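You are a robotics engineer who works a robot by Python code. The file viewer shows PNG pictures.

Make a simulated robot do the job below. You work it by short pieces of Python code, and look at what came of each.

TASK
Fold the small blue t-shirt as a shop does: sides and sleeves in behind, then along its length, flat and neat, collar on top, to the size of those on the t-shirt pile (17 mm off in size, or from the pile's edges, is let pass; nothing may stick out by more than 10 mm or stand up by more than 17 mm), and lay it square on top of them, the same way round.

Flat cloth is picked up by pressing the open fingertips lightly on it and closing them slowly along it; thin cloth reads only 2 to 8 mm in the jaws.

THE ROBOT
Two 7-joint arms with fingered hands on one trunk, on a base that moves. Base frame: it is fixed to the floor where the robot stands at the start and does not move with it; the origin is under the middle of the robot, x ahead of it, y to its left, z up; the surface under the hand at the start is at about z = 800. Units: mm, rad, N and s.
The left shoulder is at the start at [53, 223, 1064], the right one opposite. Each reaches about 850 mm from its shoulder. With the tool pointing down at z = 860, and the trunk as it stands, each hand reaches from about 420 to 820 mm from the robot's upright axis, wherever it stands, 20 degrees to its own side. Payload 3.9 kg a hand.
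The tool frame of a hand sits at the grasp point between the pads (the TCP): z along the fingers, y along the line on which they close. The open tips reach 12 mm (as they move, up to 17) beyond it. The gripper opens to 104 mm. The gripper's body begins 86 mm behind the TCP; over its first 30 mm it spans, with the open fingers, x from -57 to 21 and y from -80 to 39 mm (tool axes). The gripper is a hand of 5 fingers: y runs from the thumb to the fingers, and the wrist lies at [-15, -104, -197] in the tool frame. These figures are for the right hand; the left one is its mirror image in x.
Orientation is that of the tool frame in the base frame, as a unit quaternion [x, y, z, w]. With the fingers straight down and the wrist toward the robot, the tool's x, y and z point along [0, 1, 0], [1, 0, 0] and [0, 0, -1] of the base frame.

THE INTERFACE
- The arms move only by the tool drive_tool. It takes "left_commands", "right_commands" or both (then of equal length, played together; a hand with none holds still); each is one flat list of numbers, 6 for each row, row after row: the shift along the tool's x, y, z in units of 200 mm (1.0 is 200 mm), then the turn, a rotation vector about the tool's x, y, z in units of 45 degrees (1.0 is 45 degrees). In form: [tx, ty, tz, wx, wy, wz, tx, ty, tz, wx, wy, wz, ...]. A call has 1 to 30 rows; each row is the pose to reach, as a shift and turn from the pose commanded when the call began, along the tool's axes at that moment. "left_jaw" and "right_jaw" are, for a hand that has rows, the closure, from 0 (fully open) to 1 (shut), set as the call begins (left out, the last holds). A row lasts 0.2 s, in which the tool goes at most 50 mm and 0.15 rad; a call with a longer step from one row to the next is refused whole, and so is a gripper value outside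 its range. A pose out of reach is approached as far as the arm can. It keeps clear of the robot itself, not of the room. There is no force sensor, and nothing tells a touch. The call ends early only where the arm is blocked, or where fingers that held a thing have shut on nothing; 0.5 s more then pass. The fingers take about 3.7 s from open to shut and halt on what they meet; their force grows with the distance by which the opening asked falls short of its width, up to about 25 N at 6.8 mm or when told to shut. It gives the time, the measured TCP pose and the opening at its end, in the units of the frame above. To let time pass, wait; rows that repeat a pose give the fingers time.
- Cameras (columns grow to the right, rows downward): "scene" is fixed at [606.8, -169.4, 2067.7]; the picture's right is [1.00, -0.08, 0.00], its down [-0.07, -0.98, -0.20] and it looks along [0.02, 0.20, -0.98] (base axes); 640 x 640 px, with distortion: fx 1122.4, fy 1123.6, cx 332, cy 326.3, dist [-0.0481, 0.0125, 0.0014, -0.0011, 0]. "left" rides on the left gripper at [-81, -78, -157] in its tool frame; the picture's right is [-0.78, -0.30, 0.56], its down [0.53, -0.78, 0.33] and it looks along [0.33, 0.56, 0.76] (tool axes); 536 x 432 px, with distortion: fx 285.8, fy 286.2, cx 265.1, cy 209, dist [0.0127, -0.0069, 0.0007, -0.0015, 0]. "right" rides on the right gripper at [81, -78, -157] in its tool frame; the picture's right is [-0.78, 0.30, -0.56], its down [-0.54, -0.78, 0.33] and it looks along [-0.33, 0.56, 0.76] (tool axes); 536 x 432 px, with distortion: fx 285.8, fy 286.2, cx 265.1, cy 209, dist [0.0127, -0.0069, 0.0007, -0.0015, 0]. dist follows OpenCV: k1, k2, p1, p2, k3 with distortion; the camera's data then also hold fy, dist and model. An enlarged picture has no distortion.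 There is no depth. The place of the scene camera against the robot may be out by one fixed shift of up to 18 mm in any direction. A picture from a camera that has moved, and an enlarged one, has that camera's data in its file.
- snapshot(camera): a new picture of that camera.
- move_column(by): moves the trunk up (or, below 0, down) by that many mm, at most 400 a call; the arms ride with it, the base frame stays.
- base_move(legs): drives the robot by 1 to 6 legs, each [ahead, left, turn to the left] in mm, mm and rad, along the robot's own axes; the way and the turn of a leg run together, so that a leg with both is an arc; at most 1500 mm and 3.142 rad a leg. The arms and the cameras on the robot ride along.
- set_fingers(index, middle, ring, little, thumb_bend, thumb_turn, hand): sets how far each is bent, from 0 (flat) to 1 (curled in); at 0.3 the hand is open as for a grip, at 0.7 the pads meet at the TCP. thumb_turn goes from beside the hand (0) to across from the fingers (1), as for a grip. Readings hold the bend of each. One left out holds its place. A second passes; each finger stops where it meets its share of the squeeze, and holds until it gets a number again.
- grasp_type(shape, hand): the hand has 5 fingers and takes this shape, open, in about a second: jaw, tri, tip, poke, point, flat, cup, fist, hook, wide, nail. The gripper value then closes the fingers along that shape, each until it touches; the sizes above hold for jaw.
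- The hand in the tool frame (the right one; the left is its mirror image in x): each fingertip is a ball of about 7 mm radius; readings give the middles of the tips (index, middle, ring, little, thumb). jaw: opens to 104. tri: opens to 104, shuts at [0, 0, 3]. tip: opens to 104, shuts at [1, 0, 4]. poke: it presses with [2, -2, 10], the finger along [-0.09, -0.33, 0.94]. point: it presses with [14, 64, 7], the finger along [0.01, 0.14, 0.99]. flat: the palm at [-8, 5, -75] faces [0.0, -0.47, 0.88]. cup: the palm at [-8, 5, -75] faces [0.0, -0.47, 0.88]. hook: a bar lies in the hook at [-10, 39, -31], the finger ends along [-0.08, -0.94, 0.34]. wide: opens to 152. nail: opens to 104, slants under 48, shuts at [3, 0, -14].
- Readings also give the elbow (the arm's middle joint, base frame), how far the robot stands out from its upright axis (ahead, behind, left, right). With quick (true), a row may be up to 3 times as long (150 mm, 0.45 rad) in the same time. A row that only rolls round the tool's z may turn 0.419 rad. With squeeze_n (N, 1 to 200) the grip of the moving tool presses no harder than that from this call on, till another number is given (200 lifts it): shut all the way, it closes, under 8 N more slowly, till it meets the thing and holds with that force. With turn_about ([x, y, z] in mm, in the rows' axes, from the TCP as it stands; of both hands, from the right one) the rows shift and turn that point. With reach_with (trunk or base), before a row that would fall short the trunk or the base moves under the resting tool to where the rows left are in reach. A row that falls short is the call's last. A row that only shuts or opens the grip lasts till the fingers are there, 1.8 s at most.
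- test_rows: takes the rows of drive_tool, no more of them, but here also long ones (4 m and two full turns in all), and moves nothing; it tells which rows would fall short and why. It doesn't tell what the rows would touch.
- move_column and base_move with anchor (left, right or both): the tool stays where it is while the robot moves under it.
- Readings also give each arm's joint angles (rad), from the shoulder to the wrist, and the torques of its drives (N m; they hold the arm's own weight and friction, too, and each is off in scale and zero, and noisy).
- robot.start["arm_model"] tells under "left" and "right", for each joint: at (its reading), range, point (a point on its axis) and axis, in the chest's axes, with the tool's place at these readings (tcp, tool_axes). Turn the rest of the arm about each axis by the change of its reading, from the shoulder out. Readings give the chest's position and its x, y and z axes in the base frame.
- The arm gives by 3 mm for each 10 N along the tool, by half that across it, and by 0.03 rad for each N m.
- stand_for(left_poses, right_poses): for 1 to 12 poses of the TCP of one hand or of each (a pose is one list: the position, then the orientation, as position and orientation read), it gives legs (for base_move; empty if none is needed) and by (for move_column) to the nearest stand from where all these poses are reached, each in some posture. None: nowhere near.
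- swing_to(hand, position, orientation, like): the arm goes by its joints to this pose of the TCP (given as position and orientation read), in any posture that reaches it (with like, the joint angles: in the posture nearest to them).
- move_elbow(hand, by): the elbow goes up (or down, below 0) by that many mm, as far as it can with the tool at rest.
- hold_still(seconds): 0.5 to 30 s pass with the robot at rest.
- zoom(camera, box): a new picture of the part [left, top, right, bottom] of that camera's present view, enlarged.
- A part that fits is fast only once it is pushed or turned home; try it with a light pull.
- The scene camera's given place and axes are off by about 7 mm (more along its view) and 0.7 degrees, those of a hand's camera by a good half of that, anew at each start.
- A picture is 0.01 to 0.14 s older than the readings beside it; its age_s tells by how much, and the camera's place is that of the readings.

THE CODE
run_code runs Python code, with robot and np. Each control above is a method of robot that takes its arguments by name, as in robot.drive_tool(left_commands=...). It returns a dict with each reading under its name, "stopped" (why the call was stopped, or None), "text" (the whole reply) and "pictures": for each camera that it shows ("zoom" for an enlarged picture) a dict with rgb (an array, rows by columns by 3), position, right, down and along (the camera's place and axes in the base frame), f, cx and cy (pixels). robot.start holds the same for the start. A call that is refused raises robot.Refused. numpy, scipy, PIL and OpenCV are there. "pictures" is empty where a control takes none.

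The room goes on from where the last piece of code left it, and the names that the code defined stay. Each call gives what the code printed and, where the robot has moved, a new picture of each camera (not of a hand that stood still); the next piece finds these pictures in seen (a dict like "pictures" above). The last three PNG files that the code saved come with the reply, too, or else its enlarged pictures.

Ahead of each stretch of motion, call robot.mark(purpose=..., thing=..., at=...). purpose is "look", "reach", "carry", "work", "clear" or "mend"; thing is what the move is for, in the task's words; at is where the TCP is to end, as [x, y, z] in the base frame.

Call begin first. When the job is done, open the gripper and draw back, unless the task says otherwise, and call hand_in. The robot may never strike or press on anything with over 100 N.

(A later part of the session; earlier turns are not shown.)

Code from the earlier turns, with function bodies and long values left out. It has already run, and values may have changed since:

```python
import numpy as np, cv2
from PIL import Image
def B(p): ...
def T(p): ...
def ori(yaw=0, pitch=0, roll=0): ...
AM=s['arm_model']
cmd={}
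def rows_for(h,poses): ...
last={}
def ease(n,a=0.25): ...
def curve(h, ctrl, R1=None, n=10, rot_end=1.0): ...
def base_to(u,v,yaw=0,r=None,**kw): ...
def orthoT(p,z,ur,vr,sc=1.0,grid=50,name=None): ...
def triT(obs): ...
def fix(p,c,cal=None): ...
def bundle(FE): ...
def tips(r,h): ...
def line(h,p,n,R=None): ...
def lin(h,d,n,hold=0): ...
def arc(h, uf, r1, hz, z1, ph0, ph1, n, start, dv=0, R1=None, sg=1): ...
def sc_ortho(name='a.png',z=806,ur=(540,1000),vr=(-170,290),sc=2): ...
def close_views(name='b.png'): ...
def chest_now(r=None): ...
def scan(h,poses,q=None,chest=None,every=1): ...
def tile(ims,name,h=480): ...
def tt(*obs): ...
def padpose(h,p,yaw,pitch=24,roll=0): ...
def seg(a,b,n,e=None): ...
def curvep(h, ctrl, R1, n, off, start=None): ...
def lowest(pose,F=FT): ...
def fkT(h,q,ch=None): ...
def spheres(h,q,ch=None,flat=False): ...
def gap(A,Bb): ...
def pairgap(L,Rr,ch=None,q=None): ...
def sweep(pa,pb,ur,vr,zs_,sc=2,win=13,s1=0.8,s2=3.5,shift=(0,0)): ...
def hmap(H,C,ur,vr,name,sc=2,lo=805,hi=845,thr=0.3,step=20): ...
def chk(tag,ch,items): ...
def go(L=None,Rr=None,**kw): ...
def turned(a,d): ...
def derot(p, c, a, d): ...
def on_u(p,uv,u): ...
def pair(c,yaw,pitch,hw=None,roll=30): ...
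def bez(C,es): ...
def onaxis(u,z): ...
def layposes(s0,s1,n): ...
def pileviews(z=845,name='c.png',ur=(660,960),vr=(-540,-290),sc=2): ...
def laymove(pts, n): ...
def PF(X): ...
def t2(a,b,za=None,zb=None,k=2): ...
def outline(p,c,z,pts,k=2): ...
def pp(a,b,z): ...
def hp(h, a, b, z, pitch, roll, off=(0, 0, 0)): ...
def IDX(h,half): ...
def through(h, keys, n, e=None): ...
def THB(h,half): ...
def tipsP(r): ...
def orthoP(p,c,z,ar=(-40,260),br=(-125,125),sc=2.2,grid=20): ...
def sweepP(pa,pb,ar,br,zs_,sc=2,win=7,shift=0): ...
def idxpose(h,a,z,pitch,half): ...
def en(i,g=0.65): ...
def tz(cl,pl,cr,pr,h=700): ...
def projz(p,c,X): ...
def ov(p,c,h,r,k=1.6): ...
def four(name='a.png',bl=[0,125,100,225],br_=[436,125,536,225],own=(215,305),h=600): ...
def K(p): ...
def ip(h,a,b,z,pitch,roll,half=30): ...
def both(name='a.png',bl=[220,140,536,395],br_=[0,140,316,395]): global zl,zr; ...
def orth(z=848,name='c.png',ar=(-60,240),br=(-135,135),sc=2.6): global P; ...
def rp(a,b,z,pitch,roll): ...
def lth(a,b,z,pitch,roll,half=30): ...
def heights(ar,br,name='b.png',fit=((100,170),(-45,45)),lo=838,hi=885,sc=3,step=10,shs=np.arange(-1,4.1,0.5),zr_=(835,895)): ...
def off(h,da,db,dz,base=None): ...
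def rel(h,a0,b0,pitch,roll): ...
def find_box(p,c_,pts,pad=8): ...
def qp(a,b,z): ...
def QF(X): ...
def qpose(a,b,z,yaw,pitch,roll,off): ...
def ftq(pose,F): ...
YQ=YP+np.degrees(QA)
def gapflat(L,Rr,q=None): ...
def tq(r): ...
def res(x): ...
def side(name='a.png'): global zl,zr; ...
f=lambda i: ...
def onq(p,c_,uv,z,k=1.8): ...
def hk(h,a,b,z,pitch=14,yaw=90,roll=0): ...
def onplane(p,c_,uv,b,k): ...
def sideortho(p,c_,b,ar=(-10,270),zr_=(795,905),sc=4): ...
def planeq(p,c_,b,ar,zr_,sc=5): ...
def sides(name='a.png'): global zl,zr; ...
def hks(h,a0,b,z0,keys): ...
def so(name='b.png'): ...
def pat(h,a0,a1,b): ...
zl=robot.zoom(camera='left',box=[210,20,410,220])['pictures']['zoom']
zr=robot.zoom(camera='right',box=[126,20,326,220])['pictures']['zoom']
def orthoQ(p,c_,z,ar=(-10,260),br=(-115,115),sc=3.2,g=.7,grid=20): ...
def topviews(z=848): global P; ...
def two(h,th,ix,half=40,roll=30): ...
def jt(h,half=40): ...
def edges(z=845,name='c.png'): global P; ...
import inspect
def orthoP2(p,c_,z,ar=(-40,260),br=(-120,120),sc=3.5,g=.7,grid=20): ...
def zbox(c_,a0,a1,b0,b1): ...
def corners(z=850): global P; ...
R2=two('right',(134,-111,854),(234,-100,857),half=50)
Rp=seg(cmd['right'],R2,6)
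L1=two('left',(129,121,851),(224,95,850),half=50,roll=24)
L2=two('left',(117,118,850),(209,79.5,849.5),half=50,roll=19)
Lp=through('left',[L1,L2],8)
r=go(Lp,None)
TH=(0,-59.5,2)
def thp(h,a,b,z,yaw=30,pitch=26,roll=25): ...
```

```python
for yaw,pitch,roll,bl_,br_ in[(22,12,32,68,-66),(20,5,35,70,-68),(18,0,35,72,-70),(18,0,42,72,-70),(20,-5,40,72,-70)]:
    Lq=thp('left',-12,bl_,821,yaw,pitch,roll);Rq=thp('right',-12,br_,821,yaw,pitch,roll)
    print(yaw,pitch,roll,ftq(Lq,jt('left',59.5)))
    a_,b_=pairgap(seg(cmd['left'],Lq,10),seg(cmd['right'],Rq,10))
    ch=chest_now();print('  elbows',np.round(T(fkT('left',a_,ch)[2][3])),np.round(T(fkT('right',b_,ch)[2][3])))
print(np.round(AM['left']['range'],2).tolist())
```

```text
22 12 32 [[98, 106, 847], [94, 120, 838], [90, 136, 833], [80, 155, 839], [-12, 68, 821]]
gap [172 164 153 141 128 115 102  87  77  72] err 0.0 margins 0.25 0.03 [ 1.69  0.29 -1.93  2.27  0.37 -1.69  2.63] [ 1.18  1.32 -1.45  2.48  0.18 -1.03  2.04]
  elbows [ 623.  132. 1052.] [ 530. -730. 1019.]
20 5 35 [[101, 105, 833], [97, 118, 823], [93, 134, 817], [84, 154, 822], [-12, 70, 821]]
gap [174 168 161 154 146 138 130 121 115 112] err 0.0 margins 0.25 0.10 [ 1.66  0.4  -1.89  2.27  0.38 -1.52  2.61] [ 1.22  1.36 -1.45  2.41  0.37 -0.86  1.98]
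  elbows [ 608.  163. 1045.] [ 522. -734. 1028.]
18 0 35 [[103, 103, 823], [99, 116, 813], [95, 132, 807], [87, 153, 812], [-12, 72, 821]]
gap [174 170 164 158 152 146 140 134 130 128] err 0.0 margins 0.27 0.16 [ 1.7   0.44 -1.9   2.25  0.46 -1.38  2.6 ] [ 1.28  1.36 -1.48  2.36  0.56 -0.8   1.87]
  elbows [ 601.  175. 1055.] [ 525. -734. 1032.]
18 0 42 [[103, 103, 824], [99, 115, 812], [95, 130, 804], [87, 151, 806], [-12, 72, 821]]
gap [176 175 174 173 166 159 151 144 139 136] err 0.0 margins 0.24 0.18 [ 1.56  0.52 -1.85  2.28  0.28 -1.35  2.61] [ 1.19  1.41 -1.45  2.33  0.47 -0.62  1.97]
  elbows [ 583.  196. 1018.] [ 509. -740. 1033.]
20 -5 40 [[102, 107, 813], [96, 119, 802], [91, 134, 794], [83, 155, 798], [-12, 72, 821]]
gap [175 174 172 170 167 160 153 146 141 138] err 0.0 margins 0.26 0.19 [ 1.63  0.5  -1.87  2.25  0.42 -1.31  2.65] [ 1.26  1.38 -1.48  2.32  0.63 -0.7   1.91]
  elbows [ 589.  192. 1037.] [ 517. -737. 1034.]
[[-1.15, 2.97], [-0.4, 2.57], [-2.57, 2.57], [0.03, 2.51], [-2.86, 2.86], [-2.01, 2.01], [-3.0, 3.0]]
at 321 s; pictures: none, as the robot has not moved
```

```python
KL=[two('left',(132,131,853),(224,97,853),half=50,roll=21),thp('left',85,130,858,0,2,28),thp('left',0,118,842,14,4,33),thp('left',-17,95,828,20,5,35),thp('left',-12,68,824,22,5,35)]
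KR=[thp('right',85,-126,858,2,2,31),thp('right',0,-120,842,14,4,33),thp('right',-17,-96,828,20,5,35),thp('right',-12,-69,824,22,5,35)]
n=17
Lp=through('left',KL,n);Rp=through('right',KR,n)
pairgap(Lp,Rp)
for l_,r_ in zip(Lp,Rp): print(ftq(l_,jt('left',57))[0::4],ftq(r_,jt('right',57))[0::4])
print(robot.test_rows(left_commands=rows_for('left',Lp),right_commands=rows_for('right',Rp))['text'])
```

```text
gap [181 191 204 214 219 222 223 223 222 219 214 205 184 160 137 118 108] err 0.0 margins 0.17 0.09 [ 1.67  0.37 -1.89  2.27  0.4  -1.56  2.64] [ 1.3   1.36 -1.54  2.43  0.35 -0.89  2.04]
[[221, 81, 850], [115, 123, 851]] [[238, -102, 858], [124, -113, 855]]
[[228, 88, 851], [121, 129, 852]] [[232, -107, 859], [118, -116, 856]]
[[232, 96, 853], [124, 134, 853]] [[223, -113, 861], [109, -120, 857]]
[[227, 106, 857], [116, 134, 855]] [[211, -120, 863], [97, -124, 858]]
[[215, 115, 861], [103, 133, 857]] [[198, -125, 864], [84, -126, 858]]
[[203, 123, 863], [89, 130, 858]] [[185, -129, 863], [71, -127, 857]]
[[190, 128, 863], [76, 129, 857]] [[170, -133, 862], [56, -127, 855]]
[[174, 132, 862], [61, 129, 855]] [[155, -137, 861], [42, -127, 852]]
[[158, 136, 861], [45, 127, 852]] [[141, -139, 858], [28, -126, 850]]
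[[142, 138, 858], [29, 125, 849]] [[128, -141, 856], [16, -124, 846]]
[[127, 140, 855], [14, 122, 845]] [[117, -142, 853], [5, -121, 843]]
[[113, 140, 852], [2, 118, 841]] [[107, -141, 849], [-4, -116, 838]]
[[100, 136, 845], [-10, 107, 834]] [[98, -135, 843], [-12, -105, 831]]
[[94, 129, 840], [-14, 95, 828]] [[93, -127, 839], [-15, -93, 827]]
[[95, 119, 838], [-13, 84, 825]] [[94, -118, 837], [-14, -82, 825]]
[[97, 111, 837], [-11, 74, 824]] [[96, -111, 836], [-11, -74, 824]]
[[98, 106, 836], [-10, 69, 824]] [[98, -107, 836], [-10, -70, 824]]
every row is in reach
left fingertips at the last pose, as now bent (base frame): [[663.0, -449.0, 835.0], [662.0, -435.0, 825.0], [659.0, -420.0, 819.0], [654.0, -400.0, 822.0], [563.0, -461.0, 824.0]]
right fingertips at the last pose, as now bent (base frame): [[620.0, -652.0, 835.0], [612.0, -664.0, 826.0], [604.0, -677.0, 819.0], [591.0, -693.0, 823.0], [533.0, -600.0, 823.0]]
at 321 s; pictures: scene
```

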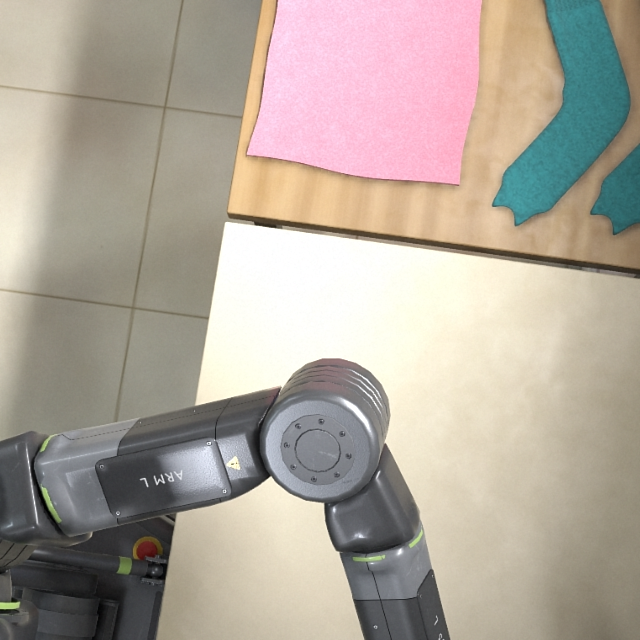

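```python
KL[-1]=thp('left',-11,68,824,24,5,35);KR[-1]=thp('right',-11,-69,824,23,5,35)
Lp=through('left',KL,n);Rp=through('right',KR,n)
robot.mark(purpose='mend',thing='t-shirt pile: slid out of its place, nudge it back',at=[float(x) for x in KL[-1][0]])
r=go(Lp,Rp,lj=0,rj=0);print(r['stopped'],tq(r),np.round(T(r['left_elbow'])),np.round(T(r['right_elbow'])))
P={c_:robot.snapshot(camera=c_)['pictures'][c_] for c_ in('left','right')}
print([np.round(QF(T(P[c_]['position']))) for c_ in P])
Image.fromarray(np.hstack([cv2.resize(en(P[c_],.65)['rgb'],(804,648)) for c_ in P])).save('d.png')
Image.fromarray(np.hstack([orthoQ(P[c_],c_,830,ar=(-30,250),br=(-125,125),sc=3) for c_ in P])).save('c.png')
```

```text
t 325.1 stopped None
  left T [ 689.2 -319.   831.1] off cmd [-0.3 -0.5  0.3] rot off [-0.1 -0.  -0.2] w 97.9 q [1.653, 0.361, -1.874, 2.269, 0.41, -1.611, 2.658]
  right T [ 687.5 -505.3  830.4] off cmd [-0.2 -0.6 -0.4] rot off [ 0.3  0.2 -0.1] w 96.1 q [1.285, 1.36, -1.518, 2.429, 0.349, -0.908, 2.047]
None {'left': [[98, 110, 837], [93, 123, 827], [89, 138, 822], [75, 158, 827], [-11, 68, 824]], 'right': [[100, -111, 836], [95, -123, 827], [90, -138, 820], [78, -159, 826], [-10, -70, 824]]} [ 630.   29. 1043.] [ 368. -823. 1033.]
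[array([-52.,  76., 998.]), array([-52., -81., 998.])]
at 326 s; pictures: scene, right, left, d.png, c.png
```

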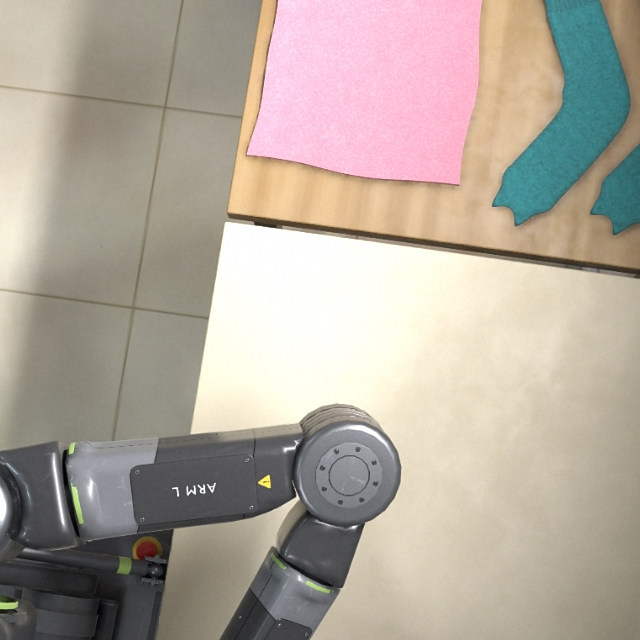

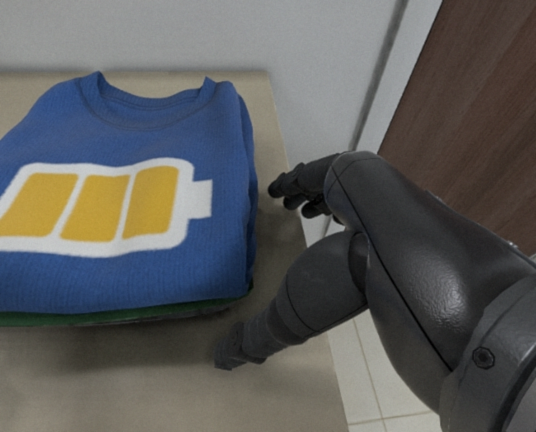

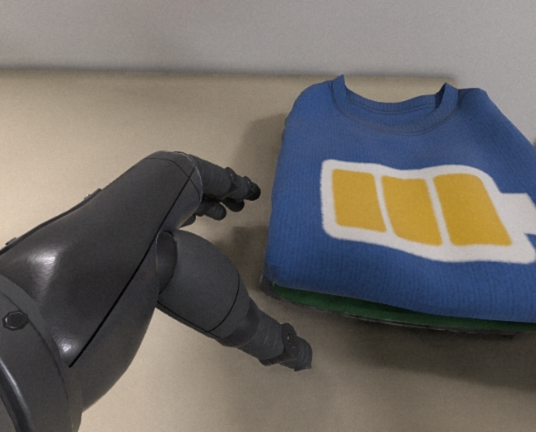

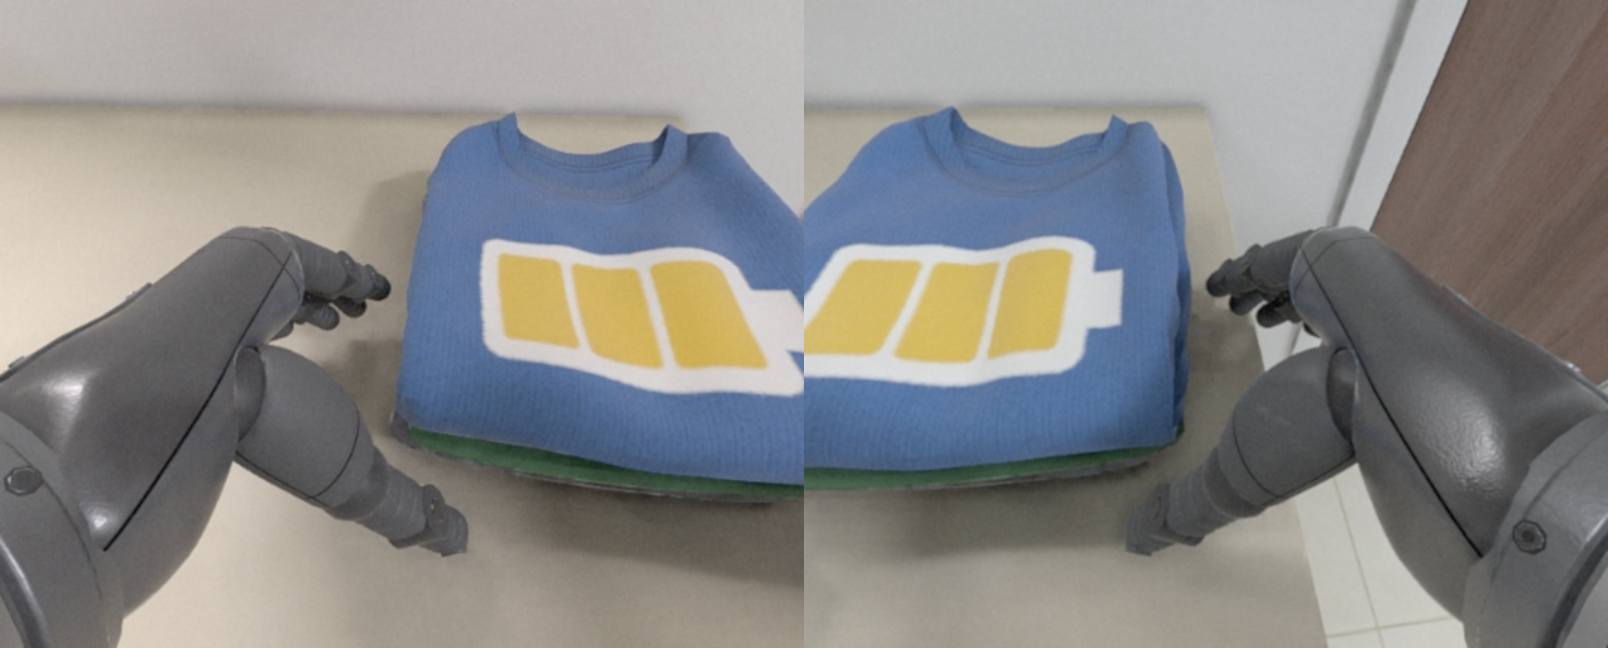

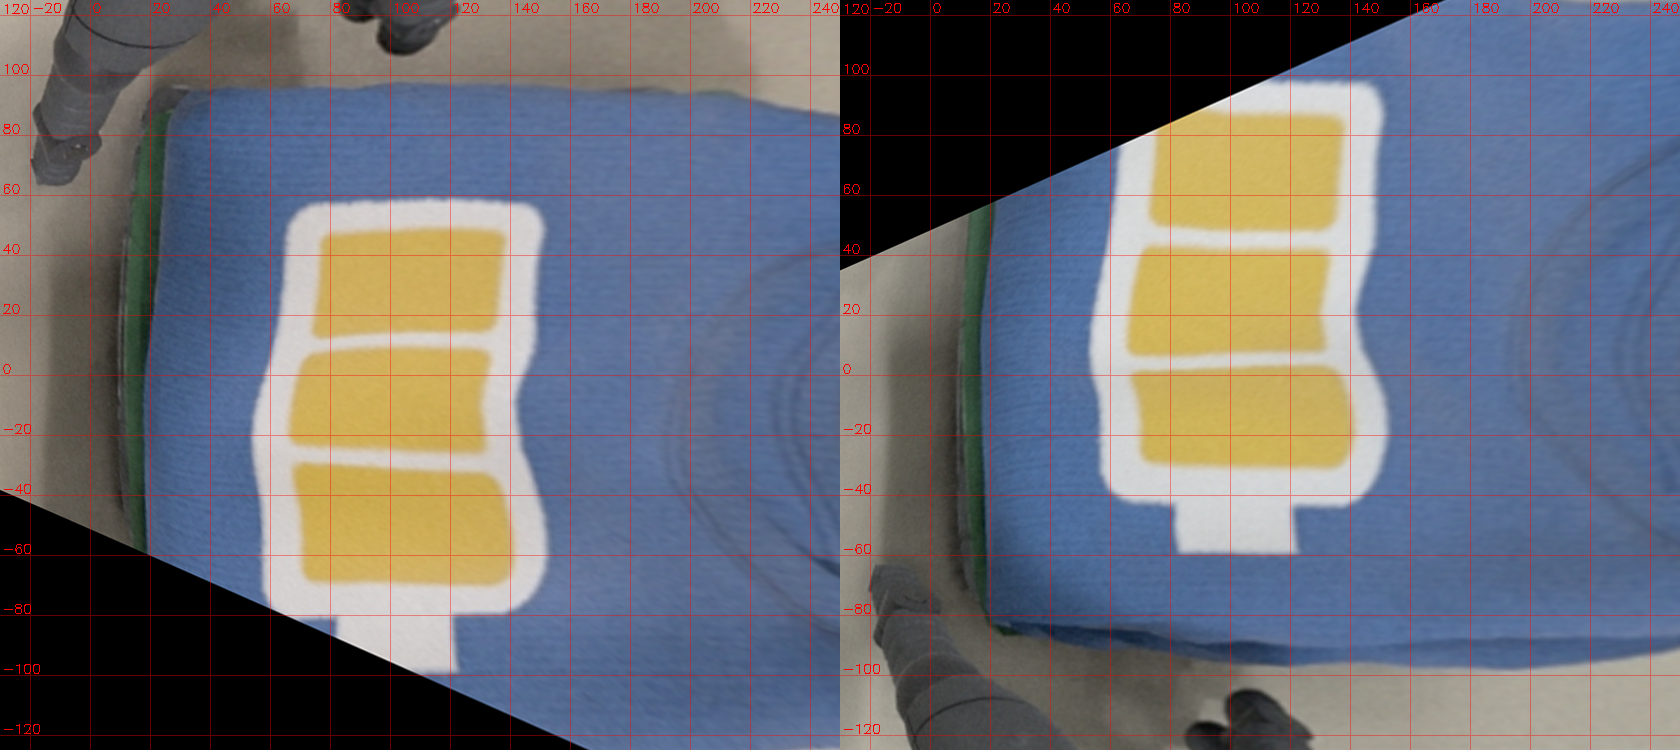

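```python
ql=QF(pp(-12,77,824));qr=QF(pp(-13,-60,824));print(ql,qr)
L1=thp('left',6,68,824,24,5,35);R1=thp('right',6,-69,824,23,5,35)
L2=thp('left',ql[0],ql[1],824,28.5,5,35);R2=thp('right',qr[0],qr[1],824,18.5,5,35)
e=np.array([.1,.22,.32,.41,.5,.59,.68,.77,.85,.92,.97,1])
Lp=through('left',[L1,L2],12,e=e);Rp=through('right',[R1,R2],12,e=e)
pairgap(Lp,Rp)
robot.mark(purpose='mend',thing='t-shirt pile: push it back to its place',at=[float(x) for x in L2[0]])
r=go(Lp,Rp);print(r['stopped'],tq(r))
P={c_:robot.snapshot(camera=c_)['pictures'][c_] for c_ in('left','right')}
Image.fromarray(np.hstack([cv2.resize(en(P[c_],.65)['rgb'],(804,648)) for c_ in P])).save('d.png')
Image.fromarray(np.hstack([orthoP2(P[c_],c_,830,ar=(-40,240),br=(-125,125),sc=3) for c_ in P])).save('c.png')
```

```text
[ 35.61463806  63.34506734 824.        ] [ 46.55878012 -73.22076204 824.        ]
gap [106 106 106 106 106 106 106 106 106 106 106 106] err 0.0 margins 0.26 0.11 [ 1.66  0.35 -1.85  2.12  0.45 -1.55  2.63] [ 1.36  1.25 -1.52  2.2   0.53 -0.77  1.85]
t 329.1 stopped None
  left T [ 733.8 -319.8  830.6] off cmd [-0.2 -0.2 -0.2] rot off [0.1 0.  0.1] w 97.9 q [1.658, 0.356, -1.845, 2.135, 0.447, -1.555, 2.627]
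  right T [ 747.  -505.3  830.4] off cmd [ 0.   0.  -0.4] rot off [-0.   0.2 -0.1] w 96.2 q [1.393, 1.257, -1.548, 2.21, 0.518, -0.761, 1.869]
None {'left': [[142, 114, 836], [136, 126, 827], [130, 141, 821], [115, 160, 826], [35, 64, 825]], 'right': [[160, -105, 836], [156, -118, 827], [153, -134, 820], [142, -156, 826], [46, -74, 824]]}
at 330 s; pictures: scene, right, left, d.png, c.png
```

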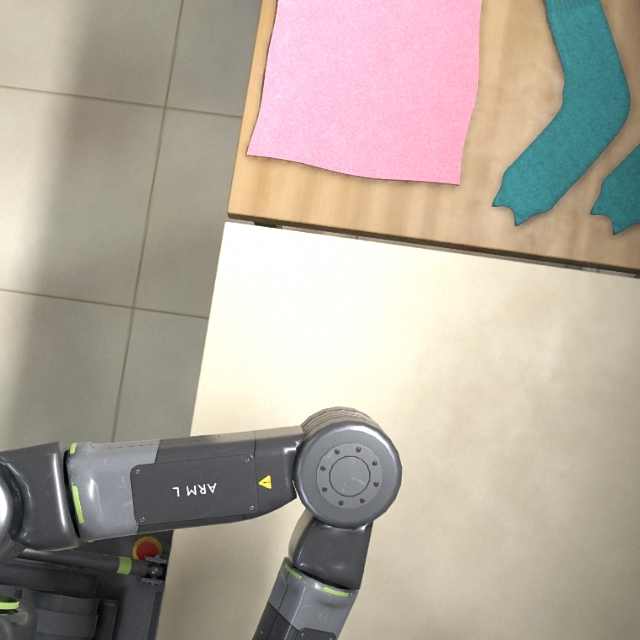

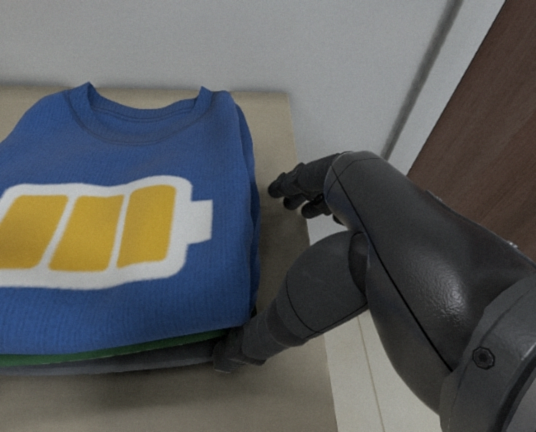

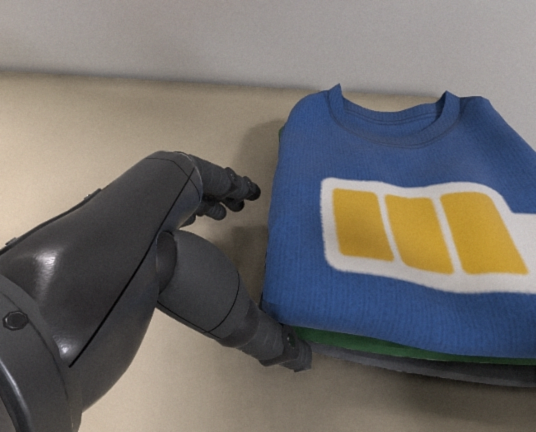

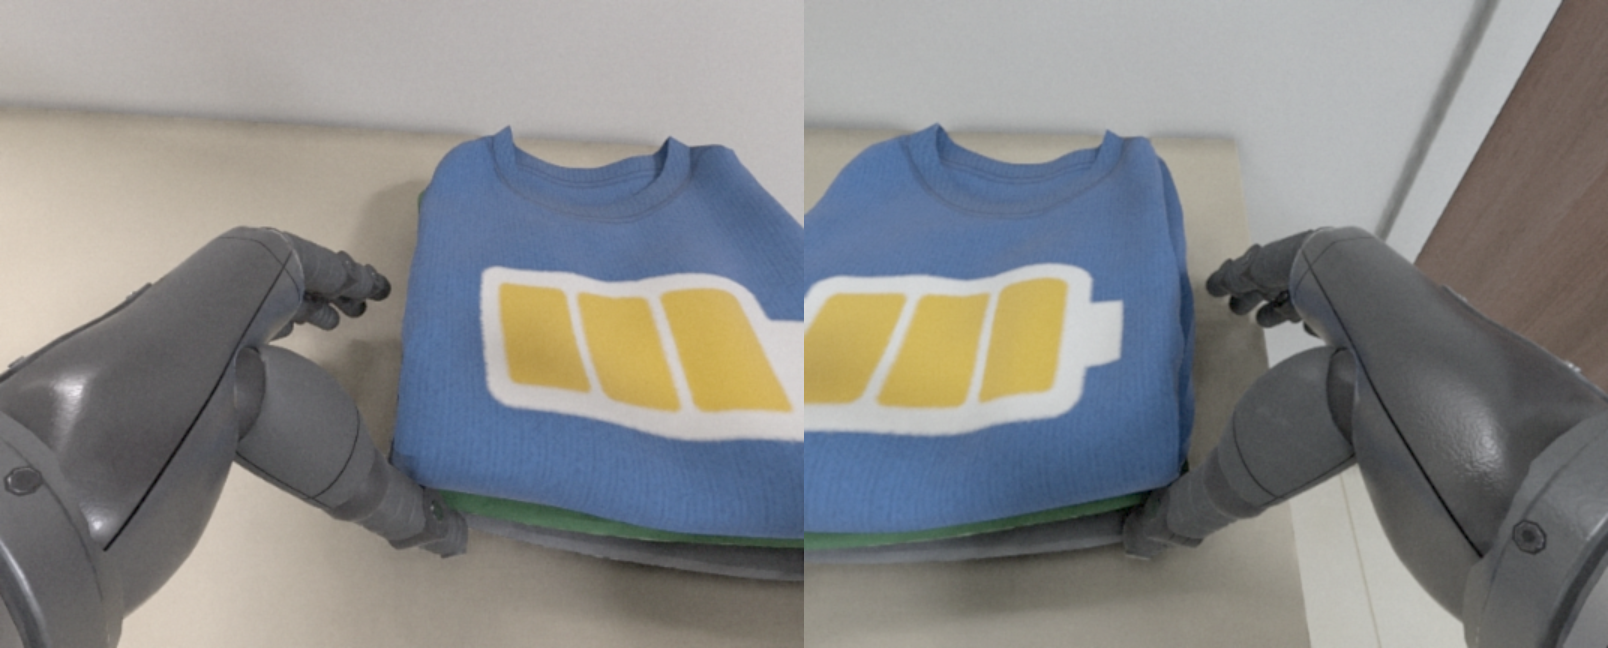

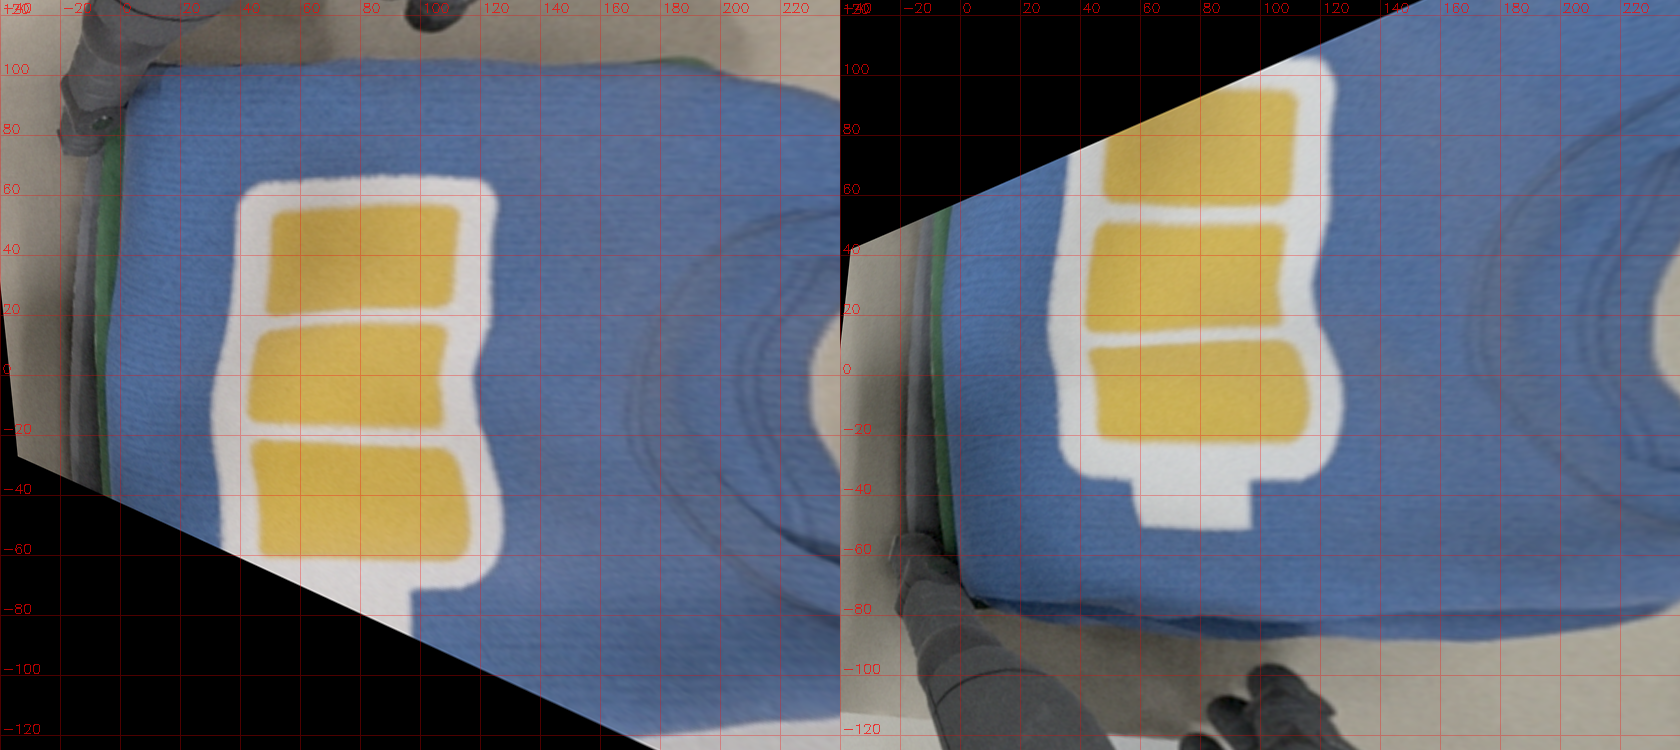

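```python
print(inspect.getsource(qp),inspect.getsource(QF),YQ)
_pl,_pr=cmd['left'],cmd['right']
KL=[off('left',-14,6,3),off('left',-24,24,55)];KR=[off('right',-14,-6,3),off('right',-24,-24,55)]
def pposeF(a,b,z,yaw,pitch,roll): R=ori(YQ+5+yaw,pitch,roll);return (B(pp(a,b,z)),R)
FL=pposeF(100,9+128,1000,0,-10,-30);FR=pposeF(100,9-128,1000,0,-10,30)
Lp=through('left',KL+[FL],12);Rp=through('right',KR+[FR],12)
pairgap(Lp,Rp)
for l_,r_ in zip(Lp,Rp): print(np.round(PF(T(l_[0]+jt('left',59.5)[0::4]@l_[1].T))).astype(int).tolist(),np.round(PF(T(r_[0]+jt('right',59.5)[0::4]@r_[1].T))).astype(int).tolist())
print(robot.test_rows(left_commands=rows_for('left',Lp),right_commands=rows_for('right',Rp))['text'][:200])
```

```text
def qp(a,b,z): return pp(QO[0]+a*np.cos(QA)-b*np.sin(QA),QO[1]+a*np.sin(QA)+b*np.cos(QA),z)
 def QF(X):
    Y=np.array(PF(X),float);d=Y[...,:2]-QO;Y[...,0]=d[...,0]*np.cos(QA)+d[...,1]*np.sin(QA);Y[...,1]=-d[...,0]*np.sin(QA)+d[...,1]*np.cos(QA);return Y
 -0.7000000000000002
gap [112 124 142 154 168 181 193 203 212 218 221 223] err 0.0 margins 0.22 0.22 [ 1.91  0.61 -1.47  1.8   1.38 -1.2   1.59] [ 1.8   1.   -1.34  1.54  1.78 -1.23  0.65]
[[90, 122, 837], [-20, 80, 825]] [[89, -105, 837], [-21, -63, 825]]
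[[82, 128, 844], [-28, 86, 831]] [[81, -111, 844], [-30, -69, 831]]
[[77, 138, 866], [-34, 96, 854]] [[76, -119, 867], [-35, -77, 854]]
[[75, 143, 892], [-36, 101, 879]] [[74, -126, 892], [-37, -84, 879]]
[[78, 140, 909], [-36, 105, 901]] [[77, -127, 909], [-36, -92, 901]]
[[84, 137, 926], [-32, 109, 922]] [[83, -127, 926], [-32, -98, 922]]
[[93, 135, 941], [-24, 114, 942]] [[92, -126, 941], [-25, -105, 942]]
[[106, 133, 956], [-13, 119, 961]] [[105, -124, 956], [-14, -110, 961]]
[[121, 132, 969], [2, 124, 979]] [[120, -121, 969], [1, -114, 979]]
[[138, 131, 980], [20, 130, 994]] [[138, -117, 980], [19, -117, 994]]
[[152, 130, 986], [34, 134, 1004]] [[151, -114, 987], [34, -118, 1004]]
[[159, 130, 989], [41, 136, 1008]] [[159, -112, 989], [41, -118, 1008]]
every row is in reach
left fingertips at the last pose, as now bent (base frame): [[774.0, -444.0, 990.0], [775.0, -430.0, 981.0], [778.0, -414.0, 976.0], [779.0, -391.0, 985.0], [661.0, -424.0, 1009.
at 332 s; pictures: scene, right
```

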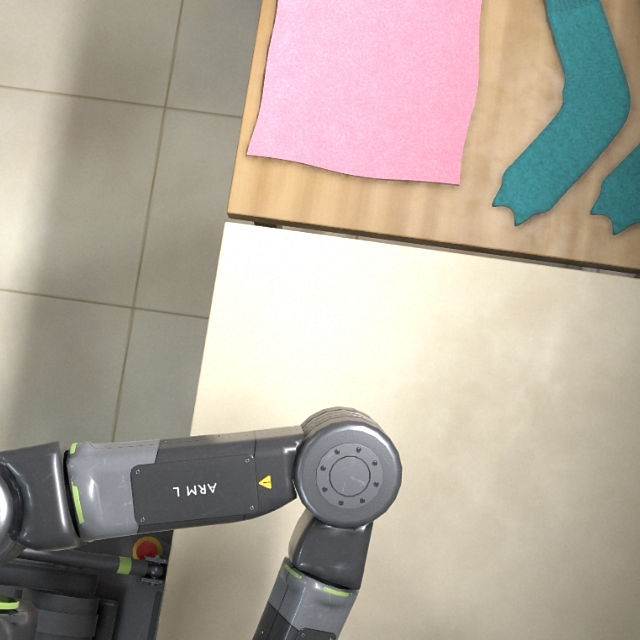

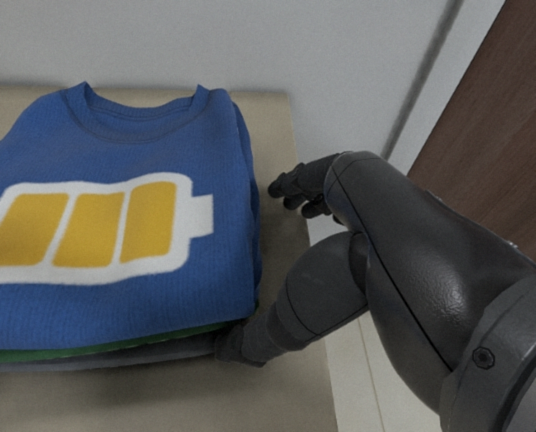

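```python
Pb={c_:robot.snapshot(camera=c_)['pictures'][c_] for c_ in('left','right')}
robot.mark(purpose='clear',thing='t-shirt pile',at=[float(x) for x in FL[0]])
r=go(Lp,Rp);print(r['stopped'])
QO=np.array([-21.0,9.0]);QA=0.0;YQ=YQ+5
topviews()
Image.fromarray(np.vstack([np.hstack([en(P_[c_],.65)['rgb'] for c_ in('left','right')]) for P_ in(Pb,P)])).save('d.png')
```

```text
t 337.4 stopped None
  left T [ 788.9 -280.2 1000.5] off cmd [-0.5 -0.3  0.5] rot off [-0.  -0.2 -0. ] w 97.9 q [1.944, 0.616, -1.503, 1.812, 1.395, -1.175, 1.602]
  right T [ 808.3 -534.8 1000. ] off cmd [-0.3  0.4 -0. ] rot off [0.1 0.  0. ] w 101.4 q [1.803, 1.004, -1.337, 1.548, 1.778, -1.234, 0.66]
None
[array([  74.,  136., 1188.]), array([  75., -136., 1187.])]
at 339 s; pictures: scene, right, left, a.png, c.png, d.png
```

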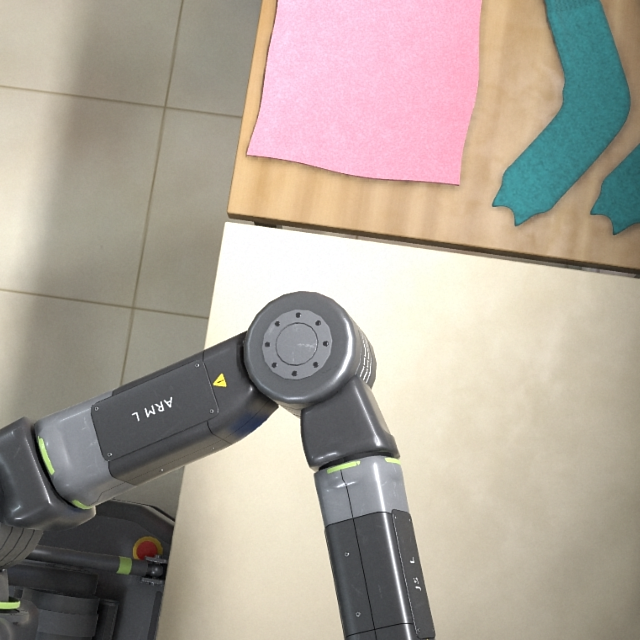

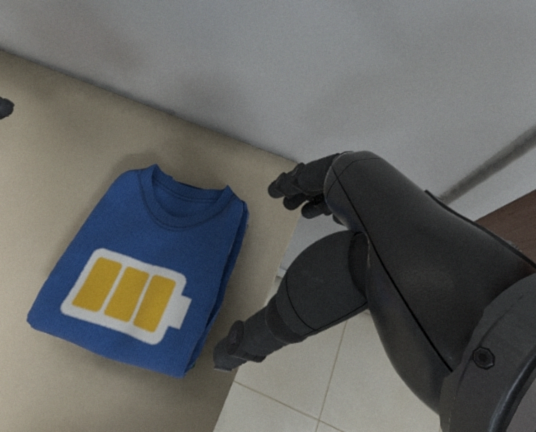

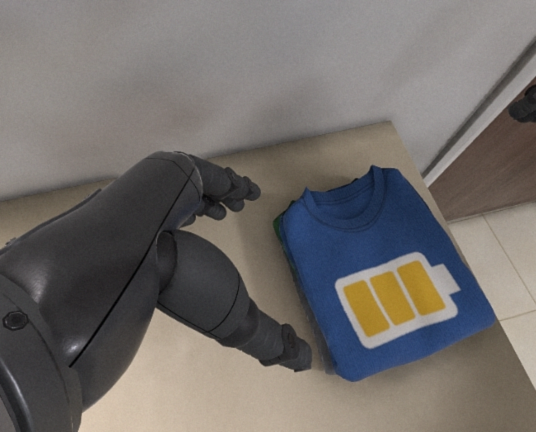

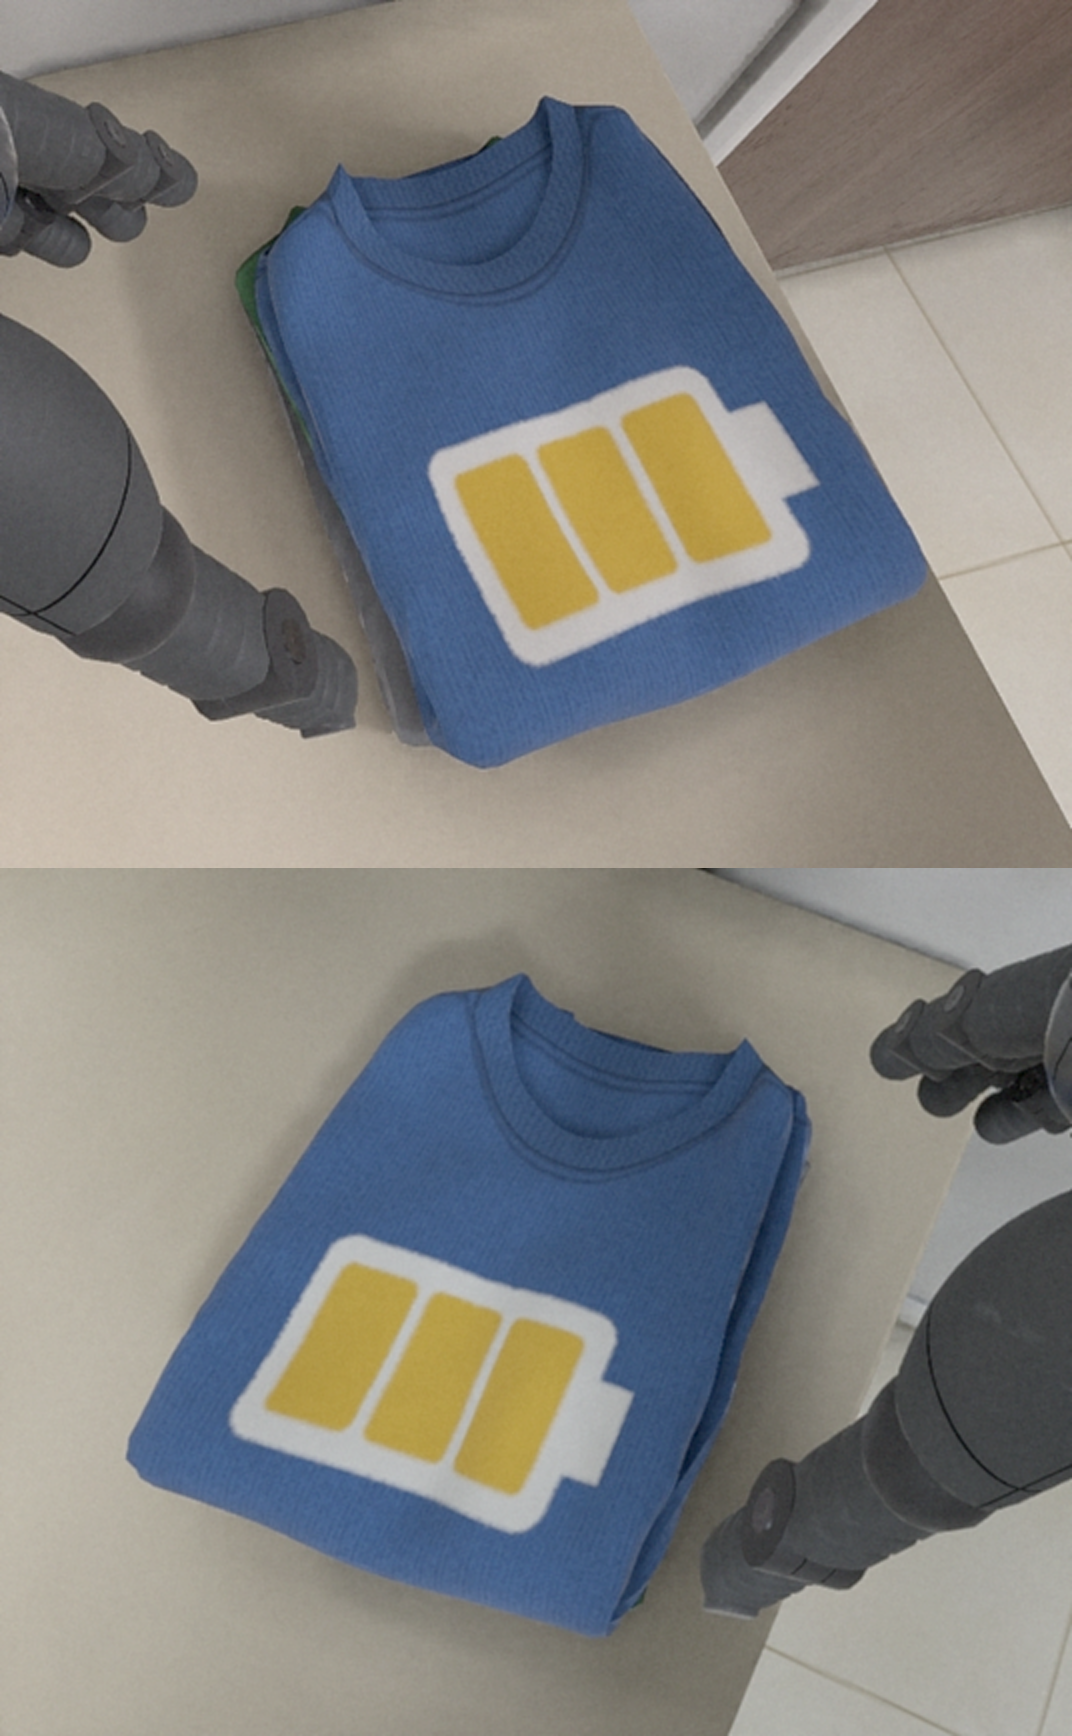

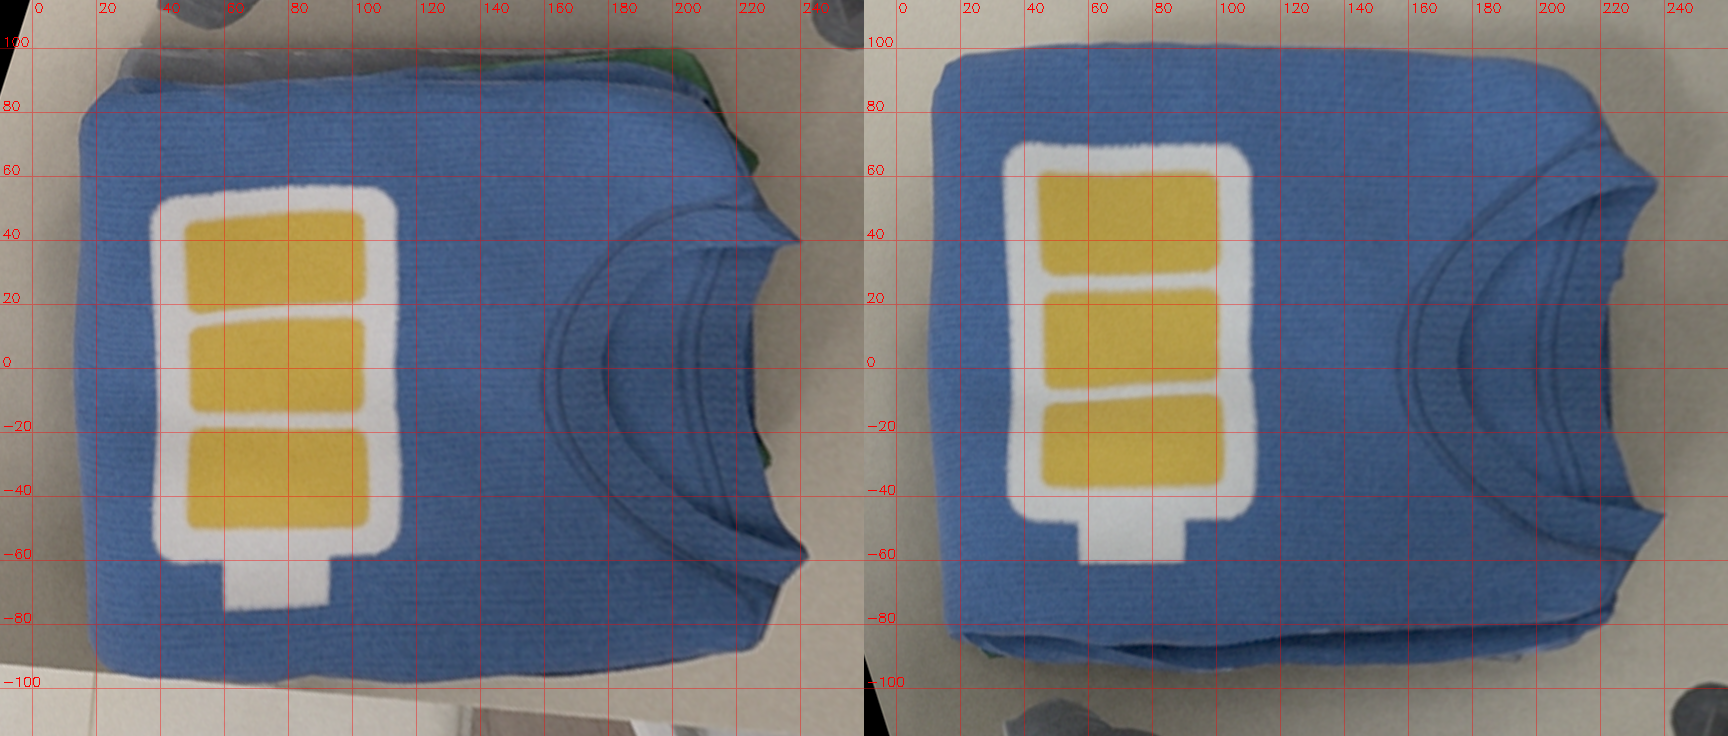

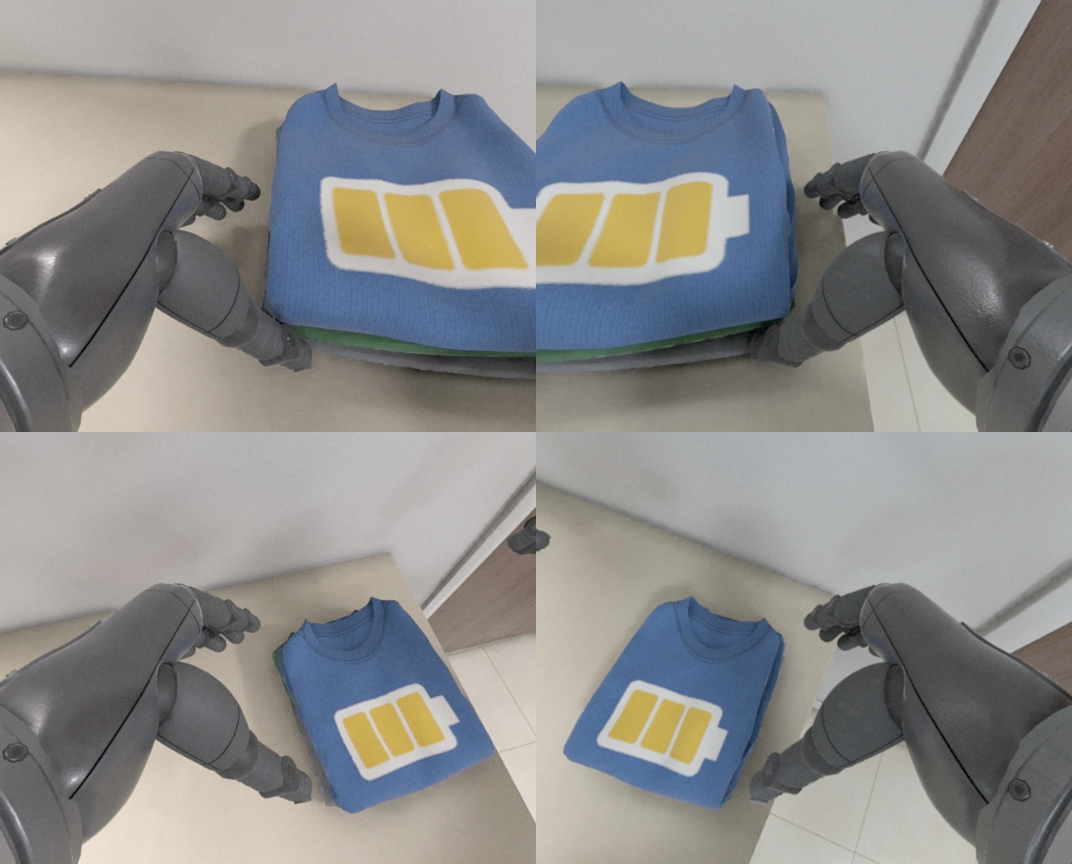

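```python
H,C=heights((-15,225),(-95,115),name='b.png',fit=((25,90),(-40,60)))
Image.fromarray(np.vstack([orthoQ(zl,'left',848,ar=(5,245),br=(55,115),sc=6,g=.55,grid=10),orthoQ(zr,'right',848,ar=(5,245),br=(-115,-55),sc=6,g=.5,grid=10)])).save('c.png')
ok=C>0.7;print('median',np.median(H[ok]),np.percentile(H[ok],[5,25,75,95]))
```

```text
shift (np.float32(0.7838639), np.float64(3.0))
median 861.0 [847.  857.5 863.5 894. ]
at 339 s; pictures: b.png, c.png
```

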